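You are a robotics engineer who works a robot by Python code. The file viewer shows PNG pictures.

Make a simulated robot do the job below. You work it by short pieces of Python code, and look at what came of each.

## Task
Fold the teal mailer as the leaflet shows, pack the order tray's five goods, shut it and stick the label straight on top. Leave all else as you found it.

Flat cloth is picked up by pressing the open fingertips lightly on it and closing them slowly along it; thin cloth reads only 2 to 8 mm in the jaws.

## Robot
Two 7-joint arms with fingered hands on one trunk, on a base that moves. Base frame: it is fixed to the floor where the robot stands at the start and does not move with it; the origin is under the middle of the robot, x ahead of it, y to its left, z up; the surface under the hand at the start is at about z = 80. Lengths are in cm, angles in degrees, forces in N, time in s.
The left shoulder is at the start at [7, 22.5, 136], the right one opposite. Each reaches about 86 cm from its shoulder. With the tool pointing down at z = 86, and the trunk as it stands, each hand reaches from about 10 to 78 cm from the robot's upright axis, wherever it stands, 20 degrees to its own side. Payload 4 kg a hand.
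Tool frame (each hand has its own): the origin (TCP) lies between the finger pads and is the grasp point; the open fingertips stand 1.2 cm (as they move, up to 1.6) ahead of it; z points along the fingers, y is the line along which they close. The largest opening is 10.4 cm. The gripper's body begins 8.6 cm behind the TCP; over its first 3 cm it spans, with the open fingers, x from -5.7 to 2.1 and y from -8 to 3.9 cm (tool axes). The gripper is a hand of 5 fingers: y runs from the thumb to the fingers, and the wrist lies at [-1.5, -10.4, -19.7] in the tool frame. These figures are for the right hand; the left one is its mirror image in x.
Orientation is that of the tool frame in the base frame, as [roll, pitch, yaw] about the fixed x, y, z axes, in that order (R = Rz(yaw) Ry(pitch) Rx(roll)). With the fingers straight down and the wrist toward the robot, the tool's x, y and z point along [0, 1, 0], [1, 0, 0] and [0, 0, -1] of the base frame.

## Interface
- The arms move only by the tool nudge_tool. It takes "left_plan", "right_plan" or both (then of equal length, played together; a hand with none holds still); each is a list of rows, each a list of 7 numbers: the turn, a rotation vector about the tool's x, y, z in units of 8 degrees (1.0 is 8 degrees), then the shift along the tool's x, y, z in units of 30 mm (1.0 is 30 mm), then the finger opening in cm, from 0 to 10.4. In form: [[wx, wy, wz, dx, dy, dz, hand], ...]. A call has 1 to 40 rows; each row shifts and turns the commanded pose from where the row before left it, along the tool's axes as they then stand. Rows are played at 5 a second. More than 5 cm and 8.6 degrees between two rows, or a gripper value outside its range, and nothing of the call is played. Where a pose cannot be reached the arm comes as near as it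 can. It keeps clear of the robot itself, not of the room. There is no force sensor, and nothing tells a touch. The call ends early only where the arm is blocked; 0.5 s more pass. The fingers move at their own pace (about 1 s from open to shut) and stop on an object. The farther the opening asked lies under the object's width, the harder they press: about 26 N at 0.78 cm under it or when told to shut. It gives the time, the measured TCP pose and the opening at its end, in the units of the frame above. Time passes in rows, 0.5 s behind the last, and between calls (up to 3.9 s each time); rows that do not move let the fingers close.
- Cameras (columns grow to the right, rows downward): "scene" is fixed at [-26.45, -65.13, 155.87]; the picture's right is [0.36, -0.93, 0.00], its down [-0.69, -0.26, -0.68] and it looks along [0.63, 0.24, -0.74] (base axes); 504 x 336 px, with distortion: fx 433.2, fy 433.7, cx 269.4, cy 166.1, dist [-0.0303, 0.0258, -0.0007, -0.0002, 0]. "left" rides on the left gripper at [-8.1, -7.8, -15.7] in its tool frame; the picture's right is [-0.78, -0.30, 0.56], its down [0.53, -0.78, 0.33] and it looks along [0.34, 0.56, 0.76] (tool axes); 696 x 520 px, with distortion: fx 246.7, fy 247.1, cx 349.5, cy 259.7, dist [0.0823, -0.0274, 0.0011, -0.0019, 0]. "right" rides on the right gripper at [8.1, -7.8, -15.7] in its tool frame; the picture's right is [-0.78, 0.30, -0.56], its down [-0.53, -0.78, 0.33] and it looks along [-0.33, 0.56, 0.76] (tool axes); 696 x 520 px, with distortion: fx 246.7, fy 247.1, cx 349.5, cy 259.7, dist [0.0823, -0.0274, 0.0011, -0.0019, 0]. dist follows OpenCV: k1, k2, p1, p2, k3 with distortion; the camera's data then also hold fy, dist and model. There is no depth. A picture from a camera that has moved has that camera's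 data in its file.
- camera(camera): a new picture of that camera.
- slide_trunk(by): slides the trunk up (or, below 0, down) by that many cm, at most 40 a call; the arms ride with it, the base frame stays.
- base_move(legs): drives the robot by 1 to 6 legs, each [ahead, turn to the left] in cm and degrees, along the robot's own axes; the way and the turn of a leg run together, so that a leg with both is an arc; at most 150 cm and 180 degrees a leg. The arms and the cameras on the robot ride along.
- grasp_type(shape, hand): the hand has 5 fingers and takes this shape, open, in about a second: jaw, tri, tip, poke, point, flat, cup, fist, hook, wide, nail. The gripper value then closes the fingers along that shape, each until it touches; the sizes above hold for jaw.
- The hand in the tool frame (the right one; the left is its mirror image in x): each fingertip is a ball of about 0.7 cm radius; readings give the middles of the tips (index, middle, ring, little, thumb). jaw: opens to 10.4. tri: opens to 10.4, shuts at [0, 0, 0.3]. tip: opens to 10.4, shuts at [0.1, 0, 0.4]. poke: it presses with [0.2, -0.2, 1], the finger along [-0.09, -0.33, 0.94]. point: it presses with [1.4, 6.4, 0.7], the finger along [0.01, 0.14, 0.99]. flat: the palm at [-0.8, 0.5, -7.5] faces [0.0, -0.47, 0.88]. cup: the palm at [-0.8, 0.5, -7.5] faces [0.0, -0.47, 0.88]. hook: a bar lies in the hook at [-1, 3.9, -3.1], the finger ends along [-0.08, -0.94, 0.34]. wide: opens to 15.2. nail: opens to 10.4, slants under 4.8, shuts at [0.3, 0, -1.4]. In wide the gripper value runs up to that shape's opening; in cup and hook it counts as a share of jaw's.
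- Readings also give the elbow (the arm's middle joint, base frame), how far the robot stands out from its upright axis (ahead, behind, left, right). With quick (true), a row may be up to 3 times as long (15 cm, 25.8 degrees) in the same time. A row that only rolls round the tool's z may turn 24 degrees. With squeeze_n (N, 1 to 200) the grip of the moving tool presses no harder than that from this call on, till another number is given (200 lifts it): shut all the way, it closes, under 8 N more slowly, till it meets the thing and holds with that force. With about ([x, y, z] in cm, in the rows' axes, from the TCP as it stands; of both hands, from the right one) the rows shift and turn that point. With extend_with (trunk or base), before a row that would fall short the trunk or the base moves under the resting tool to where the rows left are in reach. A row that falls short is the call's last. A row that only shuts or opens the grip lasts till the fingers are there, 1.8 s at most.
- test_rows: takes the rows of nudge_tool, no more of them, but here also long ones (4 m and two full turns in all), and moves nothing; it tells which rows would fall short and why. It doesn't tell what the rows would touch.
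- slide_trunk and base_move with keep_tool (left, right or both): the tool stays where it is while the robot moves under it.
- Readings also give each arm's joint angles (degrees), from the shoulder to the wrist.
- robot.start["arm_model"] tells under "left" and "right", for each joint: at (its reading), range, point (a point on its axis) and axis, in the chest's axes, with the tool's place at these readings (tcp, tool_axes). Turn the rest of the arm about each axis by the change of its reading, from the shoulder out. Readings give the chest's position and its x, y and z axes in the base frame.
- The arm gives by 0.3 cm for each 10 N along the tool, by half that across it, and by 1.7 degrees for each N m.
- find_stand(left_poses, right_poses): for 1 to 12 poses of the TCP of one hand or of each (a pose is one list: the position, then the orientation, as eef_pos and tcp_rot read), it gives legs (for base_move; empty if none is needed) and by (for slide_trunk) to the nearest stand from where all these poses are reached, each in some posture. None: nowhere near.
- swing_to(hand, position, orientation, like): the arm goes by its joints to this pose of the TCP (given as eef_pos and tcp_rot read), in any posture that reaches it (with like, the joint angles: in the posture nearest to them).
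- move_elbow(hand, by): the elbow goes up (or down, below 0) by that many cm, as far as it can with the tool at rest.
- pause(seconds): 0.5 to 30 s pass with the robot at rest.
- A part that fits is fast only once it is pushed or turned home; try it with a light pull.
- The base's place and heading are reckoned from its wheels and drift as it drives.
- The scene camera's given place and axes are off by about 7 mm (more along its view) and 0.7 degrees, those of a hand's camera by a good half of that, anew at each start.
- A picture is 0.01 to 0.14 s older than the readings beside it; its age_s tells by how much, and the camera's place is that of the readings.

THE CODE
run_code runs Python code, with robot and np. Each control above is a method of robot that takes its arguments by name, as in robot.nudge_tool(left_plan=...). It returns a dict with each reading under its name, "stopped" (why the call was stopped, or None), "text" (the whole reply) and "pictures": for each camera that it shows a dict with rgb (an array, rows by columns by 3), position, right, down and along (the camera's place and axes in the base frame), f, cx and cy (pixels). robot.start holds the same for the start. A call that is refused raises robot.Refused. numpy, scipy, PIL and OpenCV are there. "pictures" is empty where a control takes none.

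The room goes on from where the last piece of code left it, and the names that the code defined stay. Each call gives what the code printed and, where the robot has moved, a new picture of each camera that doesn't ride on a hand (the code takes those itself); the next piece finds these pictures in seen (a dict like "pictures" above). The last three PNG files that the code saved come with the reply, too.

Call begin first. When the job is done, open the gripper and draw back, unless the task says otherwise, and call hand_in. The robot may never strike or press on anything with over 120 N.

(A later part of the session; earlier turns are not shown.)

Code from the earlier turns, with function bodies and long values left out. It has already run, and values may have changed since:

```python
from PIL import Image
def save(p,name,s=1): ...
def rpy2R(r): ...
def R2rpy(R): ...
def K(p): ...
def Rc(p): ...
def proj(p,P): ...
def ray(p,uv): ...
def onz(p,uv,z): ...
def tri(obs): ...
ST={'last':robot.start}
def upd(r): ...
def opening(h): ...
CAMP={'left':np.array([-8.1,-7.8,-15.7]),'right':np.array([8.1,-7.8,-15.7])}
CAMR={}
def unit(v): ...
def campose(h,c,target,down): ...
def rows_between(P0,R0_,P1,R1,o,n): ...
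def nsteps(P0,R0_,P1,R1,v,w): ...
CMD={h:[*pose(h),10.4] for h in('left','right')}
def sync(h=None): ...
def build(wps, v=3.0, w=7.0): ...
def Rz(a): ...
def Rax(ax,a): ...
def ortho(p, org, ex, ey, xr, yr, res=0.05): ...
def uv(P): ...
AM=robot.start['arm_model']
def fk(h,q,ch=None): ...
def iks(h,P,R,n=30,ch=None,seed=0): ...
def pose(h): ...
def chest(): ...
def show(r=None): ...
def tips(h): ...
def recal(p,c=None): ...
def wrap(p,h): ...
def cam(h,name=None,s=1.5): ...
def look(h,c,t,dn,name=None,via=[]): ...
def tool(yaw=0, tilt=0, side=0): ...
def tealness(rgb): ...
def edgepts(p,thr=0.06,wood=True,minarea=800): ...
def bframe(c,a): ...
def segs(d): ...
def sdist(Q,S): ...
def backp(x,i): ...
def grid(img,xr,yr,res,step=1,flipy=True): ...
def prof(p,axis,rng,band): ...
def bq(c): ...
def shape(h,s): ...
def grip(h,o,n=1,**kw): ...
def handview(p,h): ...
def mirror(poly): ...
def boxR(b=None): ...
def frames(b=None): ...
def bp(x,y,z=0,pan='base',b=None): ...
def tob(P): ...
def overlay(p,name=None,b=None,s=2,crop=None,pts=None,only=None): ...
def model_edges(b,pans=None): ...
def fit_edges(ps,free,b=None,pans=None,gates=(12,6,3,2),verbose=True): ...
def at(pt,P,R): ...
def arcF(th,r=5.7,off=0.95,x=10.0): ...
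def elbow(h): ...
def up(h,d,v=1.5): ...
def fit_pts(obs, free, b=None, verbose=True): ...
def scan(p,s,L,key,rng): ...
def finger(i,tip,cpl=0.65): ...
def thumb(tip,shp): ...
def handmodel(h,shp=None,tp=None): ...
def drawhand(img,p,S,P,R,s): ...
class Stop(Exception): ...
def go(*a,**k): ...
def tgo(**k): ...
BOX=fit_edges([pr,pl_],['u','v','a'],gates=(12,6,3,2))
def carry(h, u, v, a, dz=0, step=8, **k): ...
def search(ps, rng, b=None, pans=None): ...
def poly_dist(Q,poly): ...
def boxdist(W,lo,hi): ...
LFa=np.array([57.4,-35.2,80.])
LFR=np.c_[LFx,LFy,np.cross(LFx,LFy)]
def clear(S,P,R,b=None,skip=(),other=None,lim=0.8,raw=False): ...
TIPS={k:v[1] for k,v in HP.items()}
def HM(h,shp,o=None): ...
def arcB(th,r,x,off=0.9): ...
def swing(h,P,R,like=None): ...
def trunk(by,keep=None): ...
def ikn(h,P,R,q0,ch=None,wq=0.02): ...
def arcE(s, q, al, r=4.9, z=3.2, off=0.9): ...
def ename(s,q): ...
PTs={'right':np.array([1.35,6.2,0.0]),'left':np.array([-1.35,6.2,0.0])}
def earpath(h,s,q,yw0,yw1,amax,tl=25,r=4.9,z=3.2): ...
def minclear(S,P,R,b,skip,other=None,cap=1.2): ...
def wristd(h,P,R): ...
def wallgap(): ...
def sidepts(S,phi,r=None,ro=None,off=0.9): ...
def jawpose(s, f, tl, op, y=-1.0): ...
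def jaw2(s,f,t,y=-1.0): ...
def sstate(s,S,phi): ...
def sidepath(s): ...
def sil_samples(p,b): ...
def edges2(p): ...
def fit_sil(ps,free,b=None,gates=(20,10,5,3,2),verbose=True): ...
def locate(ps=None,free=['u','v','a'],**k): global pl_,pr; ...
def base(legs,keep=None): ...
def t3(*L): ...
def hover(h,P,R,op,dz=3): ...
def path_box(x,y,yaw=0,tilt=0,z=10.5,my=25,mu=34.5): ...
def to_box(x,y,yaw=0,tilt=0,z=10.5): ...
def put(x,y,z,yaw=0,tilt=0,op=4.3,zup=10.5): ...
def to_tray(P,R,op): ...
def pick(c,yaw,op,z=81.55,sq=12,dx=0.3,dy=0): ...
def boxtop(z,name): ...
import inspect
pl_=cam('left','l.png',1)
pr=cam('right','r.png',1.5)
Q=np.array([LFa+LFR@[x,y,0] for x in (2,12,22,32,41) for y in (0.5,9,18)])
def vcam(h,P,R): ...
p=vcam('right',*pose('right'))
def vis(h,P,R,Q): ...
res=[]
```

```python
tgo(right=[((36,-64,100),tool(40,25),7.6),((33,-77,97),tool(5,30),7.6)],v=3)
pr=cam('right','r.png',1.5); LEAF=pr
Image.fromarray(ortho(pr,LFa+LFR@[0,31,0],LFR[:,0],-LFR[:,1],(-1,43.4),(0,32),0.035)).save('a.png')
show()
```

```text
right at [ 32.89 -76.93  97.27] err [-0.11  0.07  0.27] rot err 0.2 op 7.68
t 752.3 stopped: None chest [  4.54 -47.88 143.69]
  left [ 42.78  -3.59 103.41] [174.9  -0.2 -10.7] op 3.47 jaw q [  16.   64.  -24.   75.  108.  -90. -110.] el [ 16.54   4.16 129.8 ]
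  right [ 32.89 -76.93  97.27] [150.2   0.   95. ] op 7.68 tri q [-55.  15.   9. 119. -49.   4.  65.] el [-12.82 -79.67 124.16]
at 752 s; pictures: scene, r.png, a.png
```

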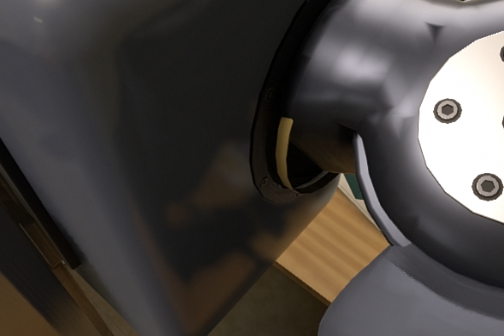

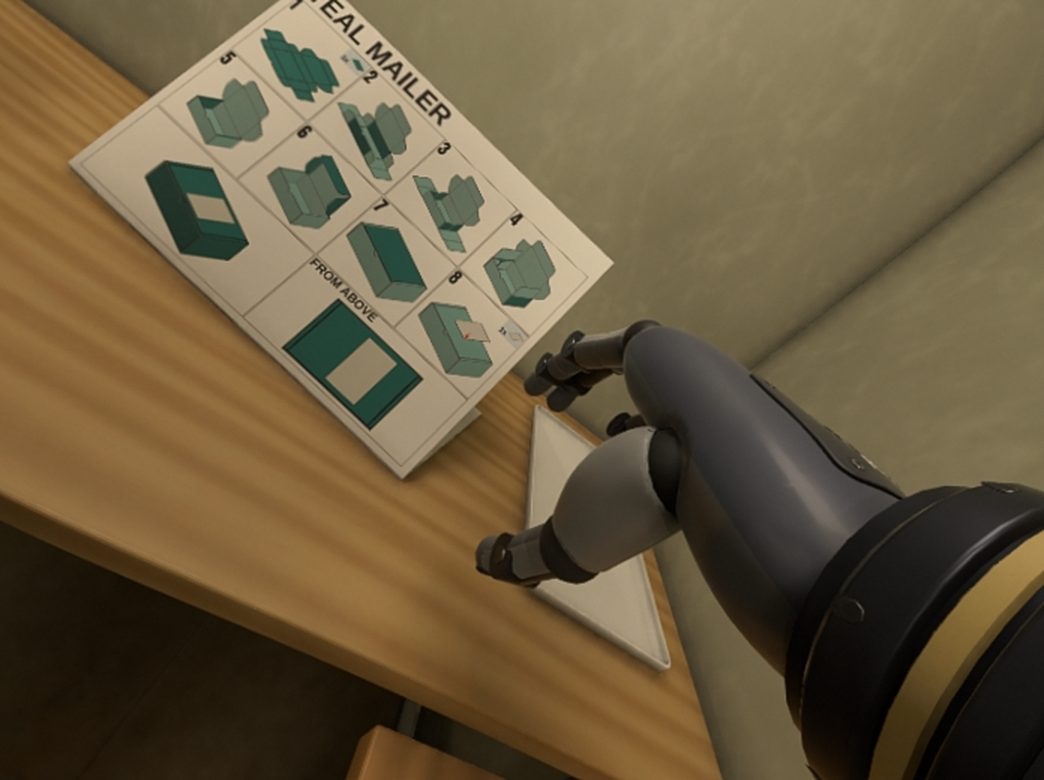

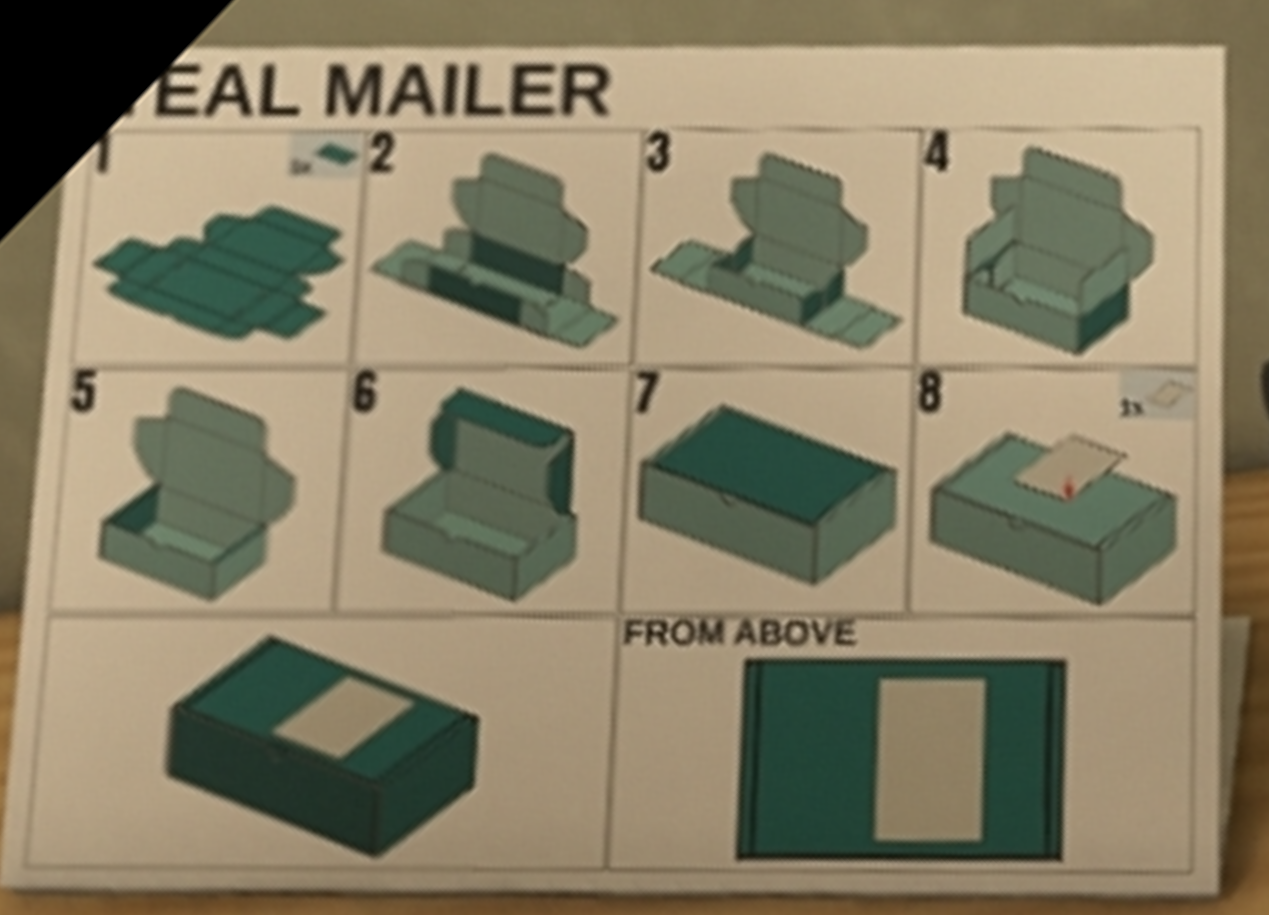

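```python
tgo(right=[((40,-74,102),tool(8,25),7.6),((47,-68,112),tool(10,20),7.6)],left=[((38,-6,112),tool(-80,10),3.5),((47,-28,113),tool(-25,18),3.5)],v=3)
show()
```

```text
left at [ 46.84 -28.14 113.08] err [-0.16 -0.14  0.08] rot err 0.3 op 3.47
right at [ 46.83 -68.07 112.1 ] err [-0.17 -0.07  0.1 ] rot err 0.4 op 7.68
t 755.6 stopped: None chest [  4.3  -47.92 143.61]
  left [ 46.84 -28.14 113.08] [162.2   0.   65.2] op 3.47 jaw q [-60. 133.  12. 137. 156.  49. -50.] el [ 31.77  -1.2  153.38]
  right [ 46.83 -68.07 112.1 ] [159.6  -0.1 100.1] op 7.68 tri q [ -7.  54. -25. 141.   1. -59.  52.] el [ 11.53 -96.57 123.09]
at 756 s; pictures: scene
```

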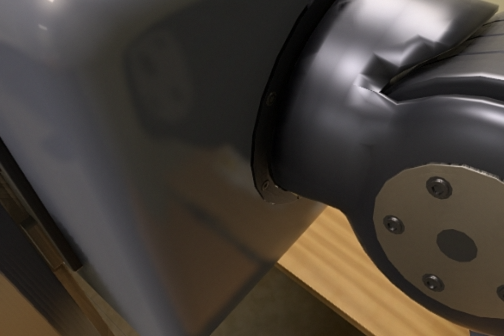

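```python
P=np.array([54,-32,122.]);R=tool(-20,25); print(wristd('left',P,R))
for m,q,e in iks('left',P,R,n=20)[:8]: print(round(m),q.round(0),e.round(0))
print(ikn('left',P,R,[20,40,-25,130,0,-60,-50]))
```

```text
28.043354400144413
9 [  82.   65. -100.  135.   14.  -52.   80.] [ 26.   4. 141.]
9 [ 23.  48. -31. 135.  24. -64.  38.] [ 21.  -1. 123.]
9 [ 52.  63. -67. 135.  19. -56.  63.] [ 24.   3. 134.]
9 [ 19.  44. -26. 135.  24. -66.  33.] [ 21.  -3. 121.]
9 [ 52.  63. -66. 135.  19. -56.  63.] [ 24.   3. 134.]
9 [ 28.  53. -39. 135.  23. -62.  45.] [ 22.   1. 126.]
3 [  52.   63.  -67.  135. -161.   56. -117.] [ 24.   3. 134.]
2 [   9.   -6.    4.  135. -162.   87.  161.] [ 18. -29. 112.]
(array([  9.3 ,   9.02,  -3.38, 135.46,  21.21, -81.49,  -3.6 ]), 0.0008301115601940905, array([ 18.19, -20.17, 111.76]))
at 756 s; pictures: none, as the robot has not moved
```

```python
tgo(left=((56,-32,122),tool(-20,25),3.5),v=3)
swing('left',np.array([56,-32,122.]),tool(-20,25),like=[19,30,-20,130,24,-66,20])
show()
```

```text
Traceback (most recent call last):
  File "code119", line 2, in <module>
    tgo(left=((56,-32,122),tool(-20,25),3.5),v=3)
    ~~~^^^^^^^^^^^^^^^^^^^^^^^^^^^^^^^^^^^^^^^^^^
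  File "code38", line 15, in tgo
    if not ok: raise Stop(s.getvalue())
               ^^^^^^^^^^^^^^^^^^^^^^^^
Stop: TEST left hand would fall short: row 4, 5 (row 4: joint 2, 5 at its end (1 is at the shoulder); short by 1.0 cm and 1.0 degrees; another posture of the arm reaches the last pose; with extend_with the robot looks for a place from which the rows are in reach)
at 756 s; pictures: scene
```

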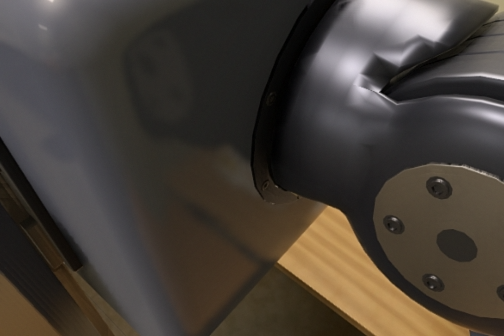

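```python
r=upd(robot.move_elbow(hand='left',by=-25)); sync(); show()
```

```text
t 756.7 stopped: None chest [  4.59 -48.01 143.89]
  left [ 47.02 -28.21 112.9 ] [162.3  -0.1  65.2] op 3.47 jaw q [-67. 121.  23. 137. 163.  44. -67.] el [ 28.04   2.66 149.19]
  right [ 46.99 -68.15 111.96] [160.2  -0.1 100.2] op 7.68 tri q [ -7.  54. -26. 140.   1. -59.  52.] el [ 11.26 -96.53 123.17]
at 757 s; pictures: scene
```

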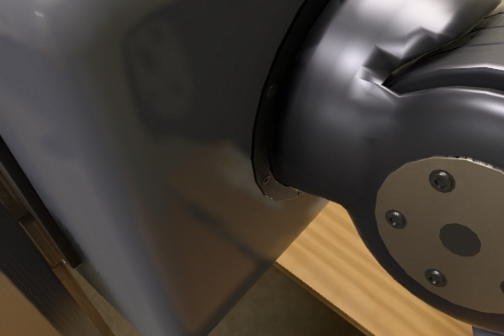

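```python
base([[-15,0]])
P=np.array([37,-30,116.]);R=tool(-20,25); print(wristd('left',P,R))
swing('left',P,R,like=[19,40,-26,130,24,-66,30])
show()
```

```text
base [-10.52 -48.06] 0.4 None
28.63206324367159
swung left [0.09 0.03 0.12] [  6.  52. -27. 134.  16. -51.  38.] [  0.11   0.16 122.8 ]
t 762.4 stopped: None chest [-10.48 -48.03 143.65]
  left [ 37.09 -29.97 116.12] [154.8   0.   69.8] op 3.47 jaw q [  6.  52. -27. 134.  16. -51.  38.] el [  0.11   0.16 122.8 ]
  right [ 32.02 -68.39 112.02] [160.2   0.2  99.8] op 7.68 tri q [ -7.  54. -26. 140.   1. -59.  52.] el [ -3.47 -96.63 123.45]
at 762 s; pictures: scene
```

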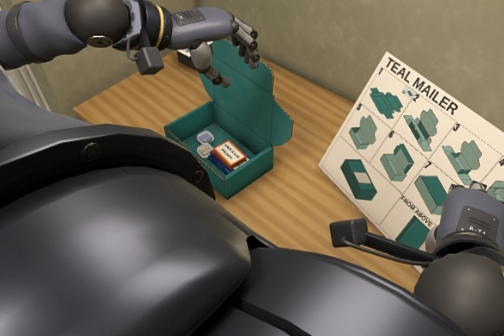

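```python
A=locate(); print(BOX)
def vch(u,v,z,hd=0): return (np.array([u,v,z],float),Rz(hd))
def tuckpose(T,L,tilt,x=3,bb=4.3,b=None):
    b=dict(b or BOX,T=T,L=L); return bp(x,27.15+bb,0,'T',b), tool(b['a'],tilt)
def track(h,poses,q0,ch):
    out=[];q=np.array(q0,float); lo,hi=np.array(AM[h]['range']).T
    for P,R in poses:
        q,e,el=ikn(h,P,R,q,ch); out.append((q,e,el,np.minimum(q-lo,hi-q).min()))
    return out
b0=dict(BOX,u=44,v=-15,a=0)
ps=[tuckpose(T,-T/10,-5+T*0.8,b=b0) for T in np.linspace(0,95,8)]
for su in (-14,-8,-2):
  for sz in (120,132,143):
    o=track('right',ps,[-7,54,-26,120,1,-59,52],vch(su,-15,sz))
    print(su,sz,'err %.2f'%max(a[1] for a in o),'margin %.0f'%min(a[3] for a in o),o[0][0].round(0),o[-1][0].round(0),o[-1][2].round(0))
```

```text
{'u': 44.22, 'v': -14.9, 'a': -6.31} n 665 of 1246 med 0.51
{'u': 44.22174460340456, 'v': -14.90107081705407, 'a': -6.311356585285971, 'z': 80.12, 'rx': 0, 'ry': 0, 'F': 90, 'B': 88.16316519371786, 'L': 0.0, 'T': 0.0, 'eBr': 88, 'eFr': 91, 'Sr': 90, 'Mr': 90.0, 'Ir': 90.0, 'Dr': 0.0, 'eBl': 85.54106464355324, 'eFl': 85.29878542546669, 'Sl': 90, 'Ml': 90.0, 'Il': 90.0, 'Dl': 0.0}
-14 120 err 0.00 margin 13 [  65.   -0.  -34.   74.   18. -102.   34.] [ 34.  18. -61.  98. -68. -60.  90.] [ 11. -46.  94.]
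-14 132 err 0.00 margin 24 [ 53.   1. -37.  74.  13. -90.  35.] [ 28.  14. -64.  78. -86. -60. 112.] [  9. -44. 104.]
-14 143 err 0.00 margin 23 [ 45.   0. -38.  65.   8. -75.  36.] [ 28.   4. -68.  48. -98. -66. 136.] [  9. -38. 114.]
-8 120 err 0.00 margin 4 [  60.    3.  -37.   91.   21. -111.   41.] [ 35.  23. -71. 108. -66. -72.  88.] [ 17. -49.  95.]
-8 132 err 0.00 margin 17 [ 48.   7. -42.  90.  16. -98.  43.] [ 27.  19. -73.  89. -82. -70. 108.] [ 14. -47. 104.]
-8 143 err 0.00 margin 28 [ 37.   5. -42.  83.   7. -83.  40.] [ 22.  10. -70.  62. -97. -70. 128.] [ 12. -41. 113.]
-2 120 err 0.00 margin 1 [  64.   13.  -49.  105.   35. -114.   57.] [ 50.  26. -95. 117. -61. -95.  92.] [ 28. -50. 100.]
-2 132 err 0.01 margin 10 [  41.    8.  -42.  104.   12. -105.   45.] [ 23.  22. -77.  98. -84. -76. 104.] [ 17. -48. 103.]
-2 143 err 0.00 margin 26 [ 31.   9. -44.  96.   5. -89.  45.] [ 17.  14. -74.  72. -96. -76. 123.] [ 15. -44. 112.]
at 762 s; pictures: none, as the robot has not moved
```

```python
base([[0,-94.4],[-33,0],[0,94]])
show()
A=locate(free=['u','v','a','B']); overlay(pr,'r.png',s=1.2); overlay(pl_,'l.png',s=1.2)
```

```text
base [ -8.4  -15.22] 1.6 None
t 772.6 stopped: None chest [ -8.92 -15.13 143.71]
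  left [ 38.07   3.95 116.07] [155.1   0.   71.5] op 3.47 jaw q [  6.  51. -27. 135.  16. -52.  39.] el [  0.92  33.03 122.79]
  right [ 33.93 -34.73 112.03] [160.2   0.1 101.1] op 7.68 tri q [ -7.  54. -26. 140.   1. -59.  52.] el [ -1.14 -63.61 123.64]
{'u': 44.27, 'v': -15.05, 'a': -6.7, 'B': 86.73} n 1319 of 1923 med 0.22
at 773 s; pictures: scene, r.png, l.png
```

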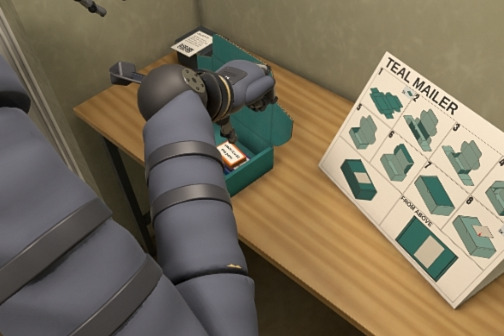

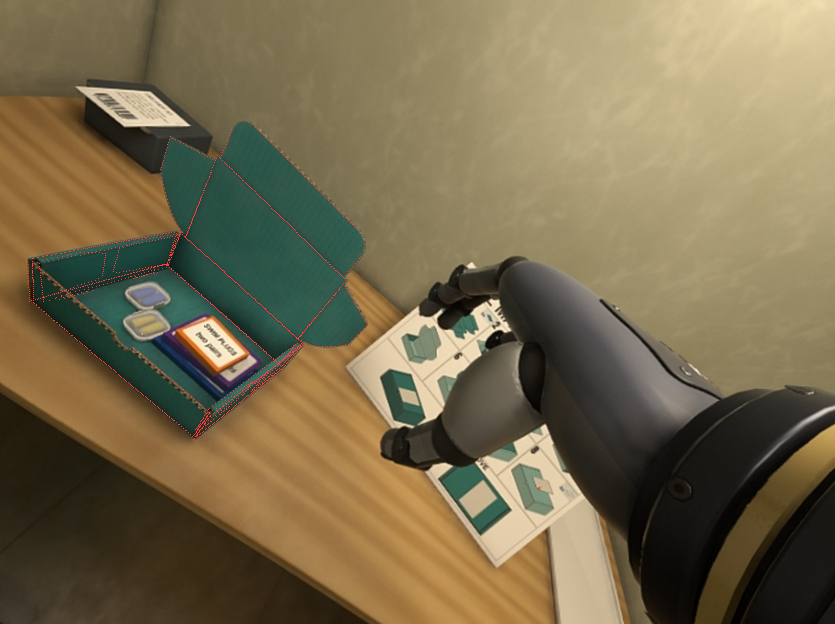

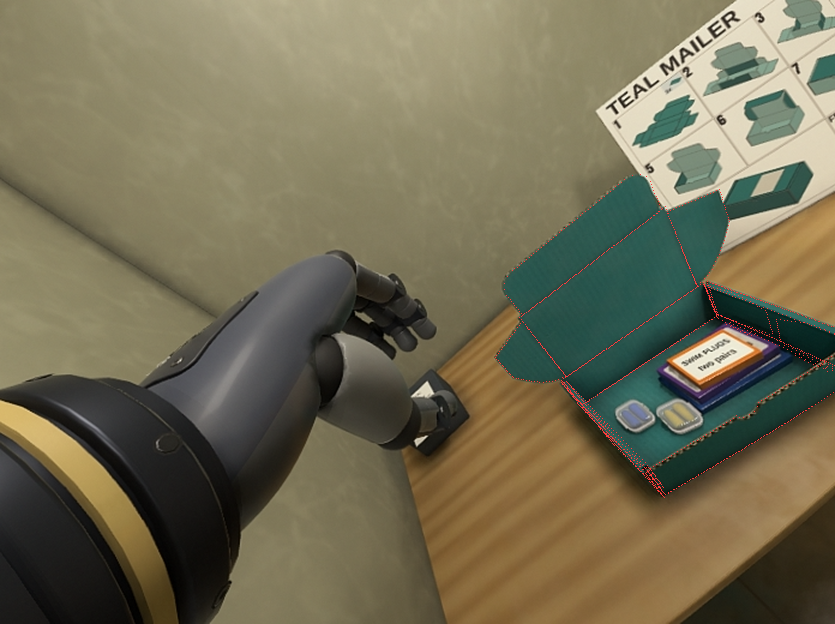

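```python
def dustpose(h,D,yaw,tilt,side,s=4.2,t=4.8,L0=15,off=0.95,b=None):
    sg=1 if h=='right' else -1; k='Dr' if sg>0 else 'Dl'
    b=dict(b or BOX); b[k]=D; b['L']=L0*np.cos(np.radians(D))*min(1,max(D,0)/25)
    C=bp(sg*(10.18+s),13.7+t,-off,k,b); R=tool(b['a']+sg*yaw,tilt,sg*side)
    return at(PTs[h],C,R)+(b,)
def dustplan(h,b=None,Ds=(-12,0,15,30,45,60,75,90,105,116,126),**k):
    out=[]
    for D in Ds:
        f=np.clip(D/125,0,1)
        out.append(dustpose(h,D,75-30*f,18+5*f,14-24*f,b=b,**k))
    return out
S=HM('right','point')
for bb in (BOX,dict(BOX,a=-25,u=46,v=-12)):
  pl=dustplan('right',b=bb)
  o=track('right',[p[:2] for p in pl],[20,40,-60,100,0,-70,60],chest())
  for (P,R,b),a in zip(pl,o): print(round(b['Dr']),P.round(1),clear(S,P,R,b,skip=[('Dr',[0])],lim=2),'| e %.1f m %.0f'%(a[1],a[3]),a[2].round(0))
```

```text
-12 [ 50.5 -35.9  89.4] Dr:idx0.1 | e 1.2 m 5 [ 24. -45. 124.]
0 [ 49.7 -36.1  89.5] Dr:idx0.4 | e 0.8 m 5 [ 24. -45. 124.]
15 [ 47.5 -35.9  89.5] Dr:idx0.6 | e 1.1 m 1 [ 24. -45. 123.]
30 [ 45.9 -35.5  89.2] Dr:idx0.6 | e 2.7 m 1 [ 23. -45. 123.]
45 [ 44.9 -34.8  89.2] Dr:idx0.4 | e 4.2 m 1 [ 22. -45. 122.]
60 [ 44.1 -33.9  89.2] Dr:idx0.2 | e 5.6 m 1 [ 22. -45. 121.]
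75 [ 43.6 -32.9  89.5] Dr:idx0.1 | e 6.9 m 1 [ 21. -45. 121.]
90 [ 43.4 -31.7  89.7] Dr:idx0.0 | e 8.1 m 1 [ 21. -44. 120.]
105 [ 43.6 -30.5  90. ] Dr:idx0.1 | e 9.2 m 1 [ 20. -44. 119.]
116 [ 43.9 -29.6  90.2] Dr:idx0.2 | e 9.8 m 1 [ 20. -43. 119.]
126 [ 44.3 -28.9  90.3] Dr:idx0.3 | e 10.2 m 1 [ 19. -42. 118.]
-12 [ 45.4 -33.8  89.4] Dr:idx0.1 | e 0.0 m 57 [ 18. -57. 125.]
0 [ 44.5 -33.7  89.5] Dr:idx0.4 | e 0.0 m 59 [ 17. -58. 125.]
15 [ 42.6 -32.8  89.5] Dr:idx0.6 | e 0.0 m 64 [ 15. -59. 125.]
30 [ 41.1 -31.9  89.2] Dr:idx0.6 | e 0.0 m 66 [ 12. -60. 124.]
45 [ 40.3 -31.   89.2] Dr:idx0.4 | e 0.0 m 61 [ 10. -60. 122.]
60 [ 39.9 -29.9  89.2] Dr:idx0.2 | e 0.0 m 57 [  8. -59. 120.]
75 [ 39.8 -28.7  89.5] Dr:idx0.1 | e 0.0 m 54 [  7. -58. 119.]
90 [ 40.  -27.6  89.7] Dr:idx0.0 | e 0.0 m 53 [  6. -56. 118.]
105 [ 40.5 -26.5  90. ] Dr:idx0.1 | e 0.0 m 52 [  6. -55. 116.]
116 [ 41.1 -25.7  90.2] Dr:idx0.2 | e 0.0 m 52 [  6. -53. 116.]
126 [ 41.7 -25.2  90.3] Dr:idx0.3 | e 0.0 m 53 [  6. -52. 115.]
at 773 s; pictures: none, as the robot has not moved
```

```python
def dustplan(h,b=None,Ds=(-12,0,15,30,45,60,75,90,105,116,126),**k):
    out=[]
    for D in Ds:
        f=np.clip(D/125,0,1)
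        out.append(dustpose(h,D,78-30*f,26,12-14*f,b=b,**k))
    return out
pl=dustplan('right')
for (P,R,b) in pl: print(round(b['Dr']),P.round(1),clear(S,P,R,b,skip=[('Dr',[0])],lim=2))
P=bp(-10.95,-2.5,5.0); R=tool(A-90,8)
tgo(left=[((40,0,104),tool(-60,15),3.5),(P+[0,0,6],R,3.5)],v=3)
shape('right','point'); sync('right'); print(CMD['right'][2],ST['last']['right_fingertips'])
P0,R0_,_=pl[0]
go(right=[((38,-40,102),tool(45,26,5)),(P0+[0,-6,6],R0_),(P0,R0_)]+[p[:2] for p in pl[1:]],test=True)
show()
```

```text
-12 [ 50.9 -35.7  88.7] Dr:idx-0.1
0 [ 50.  -35.8  88.7] Dr:idx0.3
15 [ 47.9 -35.7  88.8] Dr:idx0.5
30 [ 46.2 -35.3  88.5] Dr:idx0.6
45 [ 45.2 -34.6  88.5] Dr:idx0.5
60 [ 44.4 -33.8  88.6] Dr:idx0.4
75 [ 43.9 -32.7  88.9] Dr:idx0.3
90 [ 43.7 -31.6  89.2] Dr:idx0.2
105 [ 43.8 -30.4  89.5] Dr:idx0.3
116 [ 44.1 -29.5  89.7] Dr:idx0.4
126 [ 44.4 -28.7  89.8] Dr:idx0.4
left at [43.06 -3.88 91.26] err [-0.    0.    0.14] rot err 0.3 op 3.47
7.6 [[1.41, 6.54, -0.2], [-1.01, -0.84, -5.23], [-2.48, -1.07, -5.72], [-3.77, -1.16, -6.02], [1.8, 3.4, -2.73]]
TEST right hand would fall short: row 10, 11, 12, 13 (row 10: the arm is stretched; short by 1.5 cm and 3.0 degrees; another posture of the arm reaches the last pose; with extend_with the robot looks for a place from which the rows are in reach)
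t 777.4 stopped: None chest [ -9.01 -15.16 143.66]
  left [43.07 -3.89 91.21] [171.9  -0.3  -6.6] op 3.47 jaw q [ 44.  22. -64.  50. 103. -63. -95.] el [ 19.65  18.67 122.11]
  right [ 33.92 -34.58 112.07] [160.2   0.1 101.1] op 0.0 point q [ -7.  54. -26. 140.   1. -59.  52.] el [ -0.88 -63.66 123.26]
at 777 s; pictures: scene
```

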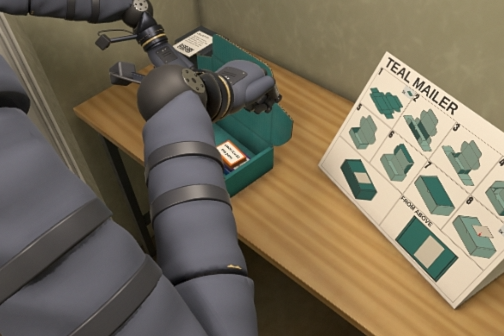

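```python
go(right=((40,-40,104),tool(45,26,5)),v=3)
trunk(-12,'both'); show()
A=locate()
P=bp(-10.95,-2.5,5.0); R=tool(A-90,8)
go(left=(P+[0,0,4],R,3.5),v=1); go(left=(P,R,3.5),v=1)
grip('left',0.0,2,squeeze_n=26); up('left',-0.4,v=0.4)
pl=dustplan('right'); P0,R0_,_=pl[0]
ok=go(right=[(P0+[0,-6,6],R0_),(P0,R0_)]+[p[:2] for p in pl[1:]],test=True)
if ok: go(right=[(P0+[0,-7,6],R0_),(P0+[0,-3,0],R0_),(P0,R0_)],v=2)
show()
A=locate(); overlay(pr,'r.png',s=1.3); overlay(pl_,'l.png',s=1.3)
```

```text
right at [ 39.96 -40.14 103.94] err [-0.04 -0.14 -0.06] rot err 0.4 op 9.6
t 781.7 stopped: None chest [ -8.9  -15.14 131.76]
  left [43.15 -3.76 91.19] [171.9  -0.3  -6.6] op 3.47 jaw q [ 51.  33. -66.  73. 103. -65. -76.] el [ 19.5   24.71 114.76]
  right [ 39.99 -40.11 103.96] [154.   -5.2 135.1] op 9.6 point q [ 104.   81. -135.  114.   -2.   10.   81.] el [  6.63 -69.38 132.08]
{'u': 44.17, 'v': -14.93, 'a': -6.38} n 1138 of 1910 med 0.54
left at [42.72 -3.9  89.09] err [-0.18 -0.14 -0.03] rot err 0.4 op 3.47
left at [43.02 -3.76 84.92] err [ 0.12  0.01 -0.2 ] rot err 0.4 op 3.47
TEST every row is in reach
right at [ 50.85 -35.33  88.47] err [-0.02  0.17 -0.19] rot err 0.3 op 9.6
t 790.6 stopped: None chest [ -9.13 -15.06 131.78]
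  left [42.88 -3.84 84.96] [172.2   0.2  -6.7] op 0.33 jaw q [ 48.  28. -66.  64. 103. -63. -84.] el [ 19.59  22.35 112.17]
  right [ 50.85 -35.33  88.47] [153.9 -11.8 161.5] op 9.6 point q [  68.   35. -117.   41.    9.   60.   71.] el [ 24.75 -54.1  120.28]
{'u': 46.0, 'v': -14.61, 'a': 2.88} n 1031 of 1779 med 0.38
at 791 s; pictures: scene, r.png, l.png
```

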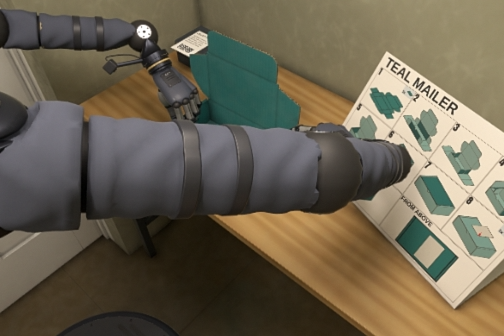

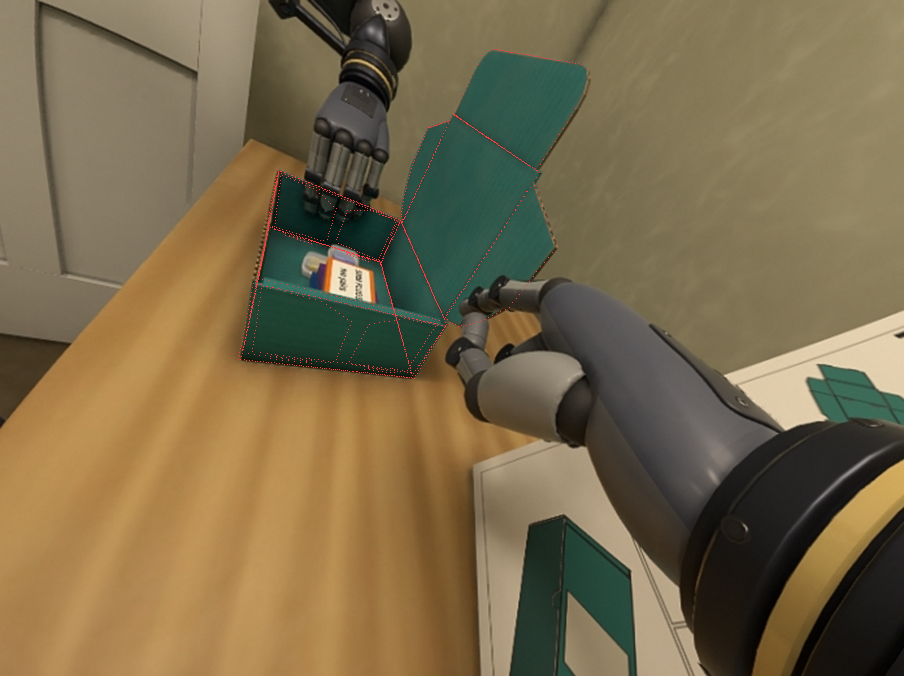

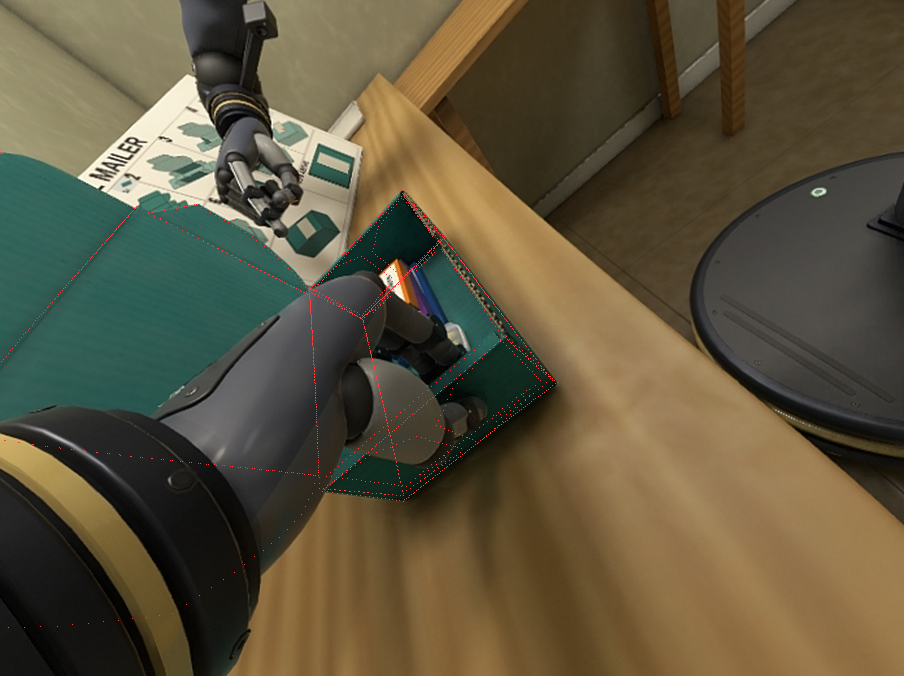

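```python
go(right=(CMD['right'][0]+[-6,-6,5],None),v=2)
up('left',0.4,v=0.4)
carry('left',44.5,-11.5,-14)
up('left',-0.5,v=0.4)
A=locate(free=['u','v','a','B'])
pl=dustplan('right'); P0,R0_,_=pl[0]
for (P,R,b) in pl: print(round(b['Dr']),P.round(1),clear(S,P,R,b,skip=[('Dr',[0])],lim=2))
ex=boxR()[:,0]
ok=go(right=[(P0+ex*5+[0,0,2],R0_),(P0,R0_)]+[p[:2] for p in pl[1:]],test=True)
if ok: go(right=[(P0+ex*5+[0,0,2],R0_),(P0+ex*3,R0_),(P0,R0_)],v=2)
show()
A=locate(); overlay(pr,'r.png',s=1.3); overlay(pl_,'l.png',s=1.3)
```

```text
right at [ 44.84 -41.6   93.48] err [-0.03 -0.1  -0.18] rot err 0.3 op 9.6
left at [44.7  -0.4  84.91] err [ 0.02 -0.17 -0.21] rot err 0.3 op 0.27
{'u': 44.93, 'v': -11.41, 'a': -12.32, 'B': 86.75} n 780 of 1373 med 0.17
-12 [ 49.5 -32.6  88.7] Dr:idx-0.1
0 [ 48.6 -32.7  88.7] Dr:idx0.3
15 [ 46.5 -32.3  88.8] Dr:idx0.5
30 [ 44.9 -31.7  88.5] Dr:idx0.6
45 [ 43.9 -31.   88.5] Dr:idx0.5
60 [ 43.2 -30.   88.6] Dr:idx0.4
75 [ 42.8 -29.   88.9] Dr:idx0.3
90 [ 42.7 -27.8  89.2] Dr:idx0.2
105 [ 43.  -26.6  89.5] Dr:idx0.3
116 [ 43.3 -25.8  89.7] Dr:idx0.4
126 [ 43.8 -25.1  89.8] Dr:idx0.4
TEST every row is in reach
right at [ 49.54 -32.69  88.66] err [ 0.08 -0.13  0.  ] rot err 0.2 op 9.6
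t 797.0 stopped: None chest [ -9.02 -14.93 131.74]
  left [44.69 -0.4  84.87] [171.9   0.  -23.3] op 0.28 jaw q [  54.   20.  -68.   42.  107.  -81. -108.] el [ 23.26  18.13 113.91]
  right [ 49.54 -32.69  88.66] [154.  -12.1 155.8] op 9.6 point q [  70.   41. -117.   58.   12.   45.   69.] el [ 23.57 -56.8  121.89]
{'u': 45.06, 'v': -11.56, 'a': -12.25} n 1096 of 1673 med 0.27
at 797 s; pictures: scene, r.png, l.png
```

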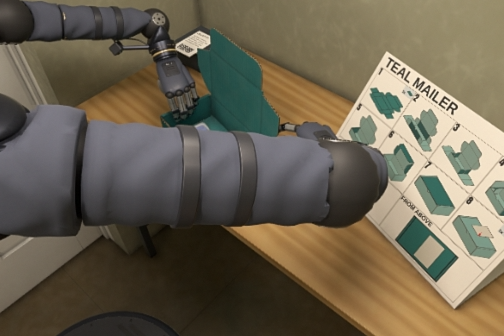

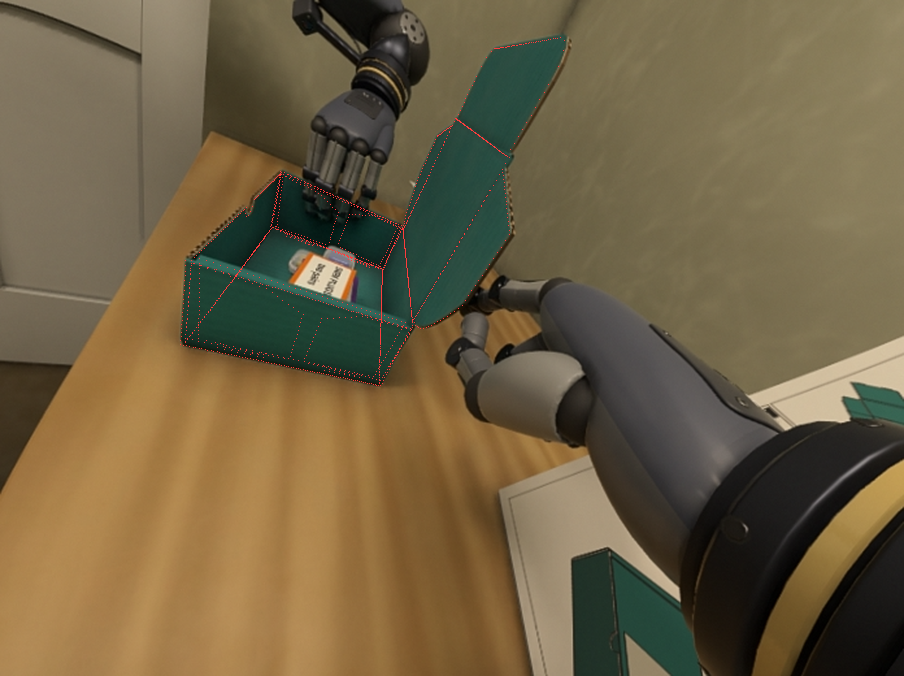

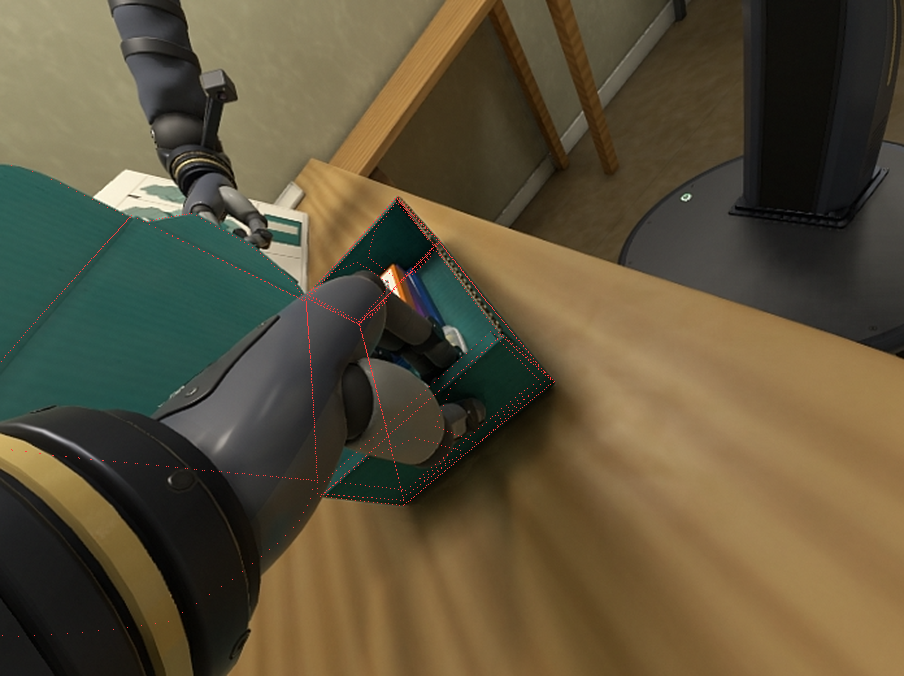

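```python
go(right=[p[:2] for p in pl[1:5]],v=0.6,w=3)
B0=dict(BOX)
BOX.update(Dr=45,L=10)
A=locate(free=['u','v','a','L','Dr']); overlay(pr,'r.png',s=1.3); overlay(pl_,'l.png',s=1.3)
```

```text
right at [ 44.05 -31.17  88.46] err [ 0.15 -0.18 -0.05] rot err 0.4 op 9.6
{'u': 43.93, 'v': -11.64, 'a': -17.52, 'L': 10.24, 'Dr': 12.62} n 1301 of 1906 med 0.65
at 800 s; pictures: scene, r.png, l.png
```

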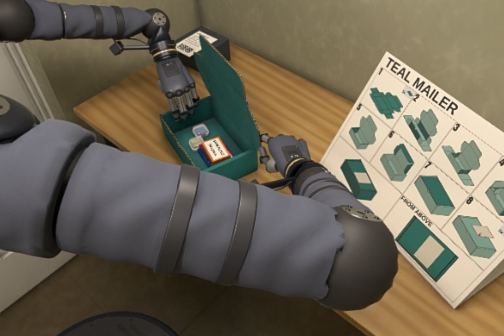

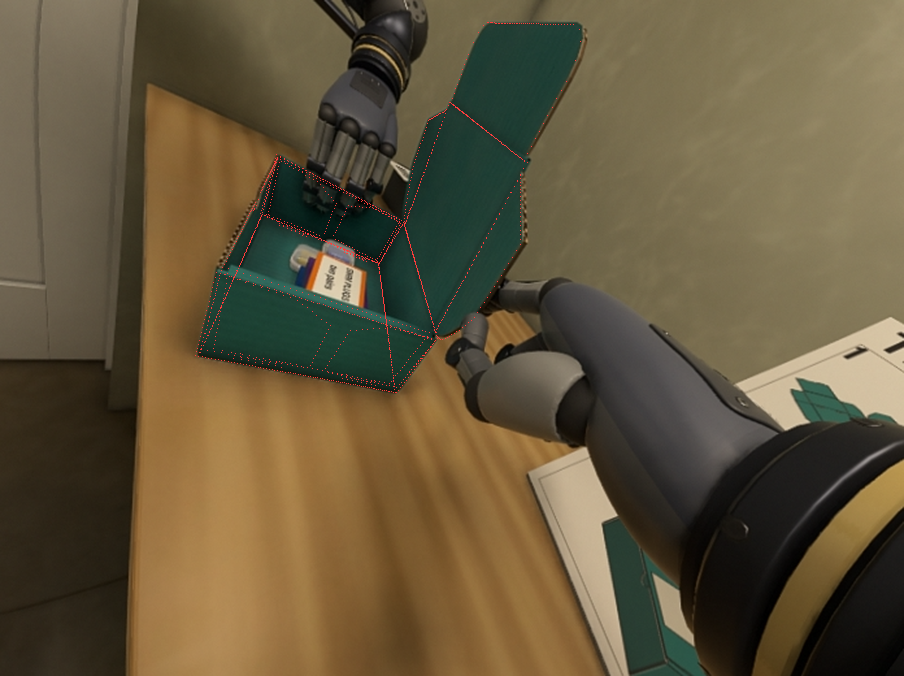

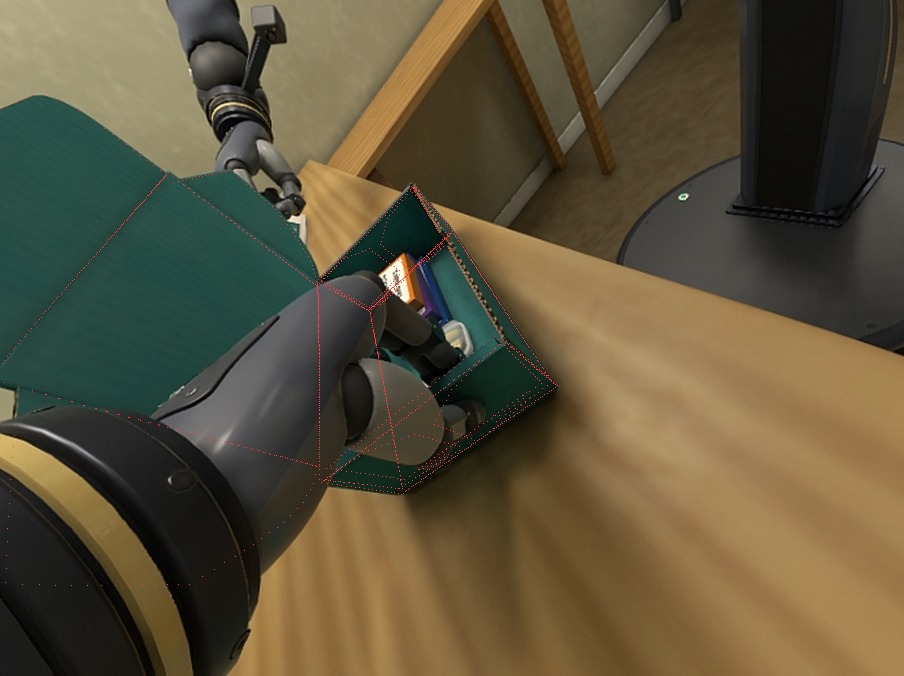

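```python
go(right=[p[:2] for p in pl[3::-1]]+[(P0+ex*5+[0,0,1],R0_)],v=1.2,w=4)
up('left',0.5,v=0.5); grip('left',3.5,2,squeeze_n=200); up('left',8)
BOX.update(Dr=0,L=0)
A=locate(free=['u','v','a','L','Dr','B'])
go(right=((36,-26,100),tool(45,10)),v=3)
pr=cam('right'); 
im1=grid(ortho(pr,bp(0,0,1.2),boxR()[:,0],-boxR()[:,1],(-13,13),(-9,9),0.03),(-13,13),(-9,9),0.03)
im2=grid(ortho(pr,bp(0,0,4.9),boxR()[:,0],-boxR()[:,1],(-13,13),(-9,9),0.03),(-13,13),(-9,9),0.03)
Image.fromarray(np.vstack([im1,im2])).save('a.png'); overlay(pr,'r.png',s=1.3)
print(TIPS[('poke',None)],TIPS[('point',None)])
```

```text
right at [ 48.46 -37.5   89.6 ] err [ 0.06 -0.05 -0.06] rot err 0.3 op 0.0
{'u': 44.81, 'v': -11.5, 'a': -12.98, 'L': 0.03, 'Dr': 1.89, 'B': 90.85} n 1152 of 2019 med 0.54
right at [ 35.99 -25.75  99.87] err [-0.01  0.25 -0.13] rot err 0.3 op 0.0
[[ 0.04  0.56  0.48]
 [-0.96 -0.46 -4.29]
 [-2.5  -0.58 -5.1 ]
 [-3.77 -0.86 -5.73]
 [ 1.14 -0.04 -3.69]] [[ 1.41  6.8  -0.17]
 [-1.05 -0.64 -5.46]
 [-2.54 -0.99 -5.88]
 [-3.82 -0.9  -6.1 ]
 [ 1.85  3.46 -2.83]]
at 809 s; pictures: scene, a.png, r.png
```

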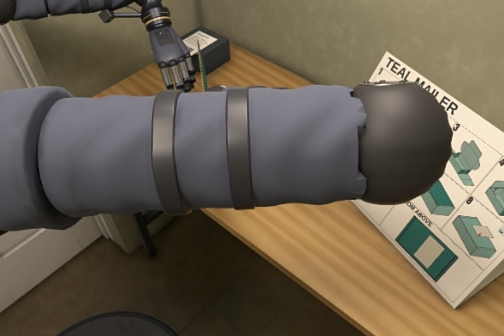

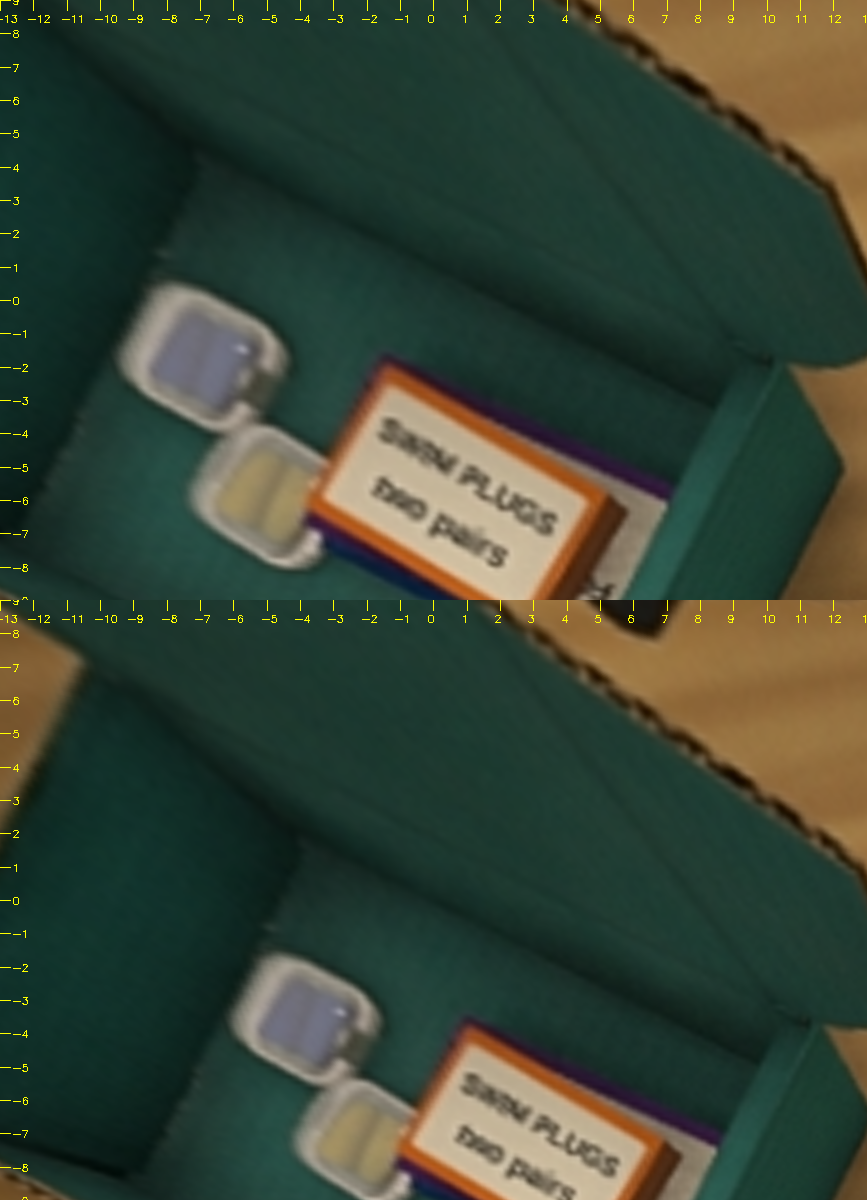

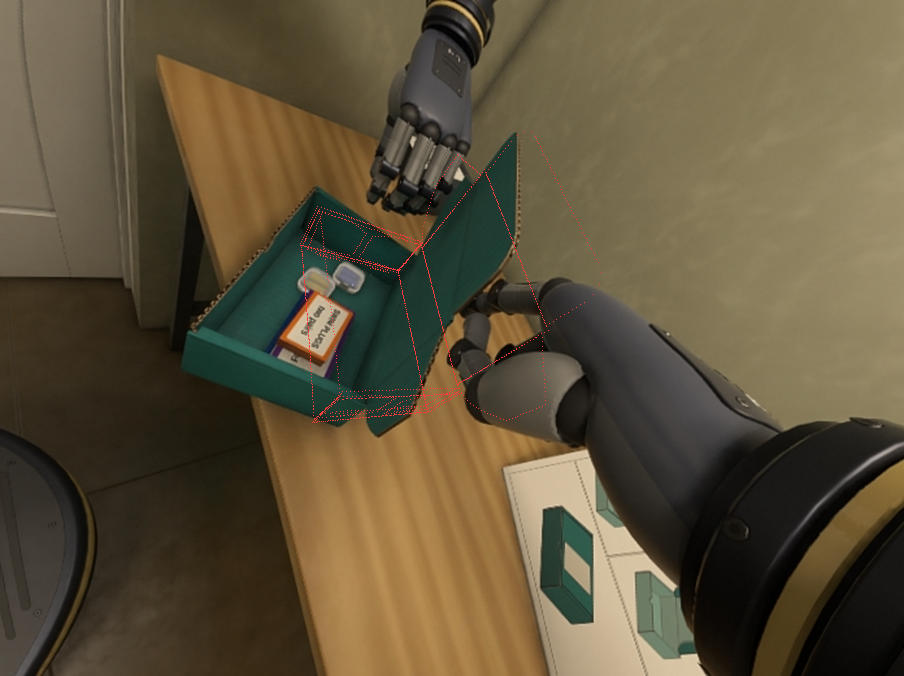

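```python
pr=cam('right','r.png',1.5); pl_=cam('left','l.png',1.5); show()
best=None
for a in (-35,-45):
  for u,v in ((39,-12),(41,-10)):
    b=fit_sil([pr,pl_],['u','v','a'],dict(BOX,u=u,v=v,a=a),gates=(40,25,15,8))
    b=fit_sil([pr,pl_],['u','v','a','z','rx','ry','L','Dr'],b,gates=(20,10,5,3,2))
```

```text
t 808.7 stopped: None chest [ -8.87 -15.02 131.92]
  left [44.6  -0.29 93.16] [172.    0.3 -23.4] op 3.67 jaw q [ 57.  28. -65.  58. 107. -84. -95.] el [ 22.69  22.17 116.67]
  right [ 35.99 -25.75  99.87] [170.1   0.3 134.9] op 0.0 point q [  97.   53. -130.  128.   17.  -31.   75.] el [ 20.49 -62.18 133.28]
{'u': 39.23, 'v': -8.87, 'a': -39.64} n 1247 of 1862 med 0.76
{'u': 39.27, 'v': -8.89, 'a': -39.23, 'z': 80.18, 'rx': -2.21, 'ry': 0.28, 'L': 3.87, 'Dr': 2.74} n 1208 of 1862 med 0.49
{'u': 39.23, 'v': -8.87, 'a': -39.65} n 1249 of 1862 med 0.78
{'u': 39.27, 'v': -8.89, 'a': -39.23, 'z': 80.18, 'rx': -2.21, 'ry': 0.28, 'L': 3.87, 'Dr': 2.74} n 1208 of 1862 med 0.49
{'u': 39.23, 'v': -8.87, 'a': -39.65} n 1249 of 1862 med 0.78
{'u': 39.27, 'v': -8.89, 'a': -39.23, 'z': 80.18, 'rx': -2.21, 'ry': 0.28, 'L': 3.87, 'Dr': 2.74} n 1208 of 1862 med 0.49
{'u': 39.23, 'v': -8.87, 'a': -39.65} n 1251 of 1862 med 0.78
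{'u': 39.27, 'v': -8.89, 'a': -39.23, 'z': 80.18, 'rx': -2.21, 'ry': 0.28, 'L': 3.87, 'Dr': 2.74} n 1208 of 1862 med 0.49
at 809 s; pictures: r.png, l.png
```

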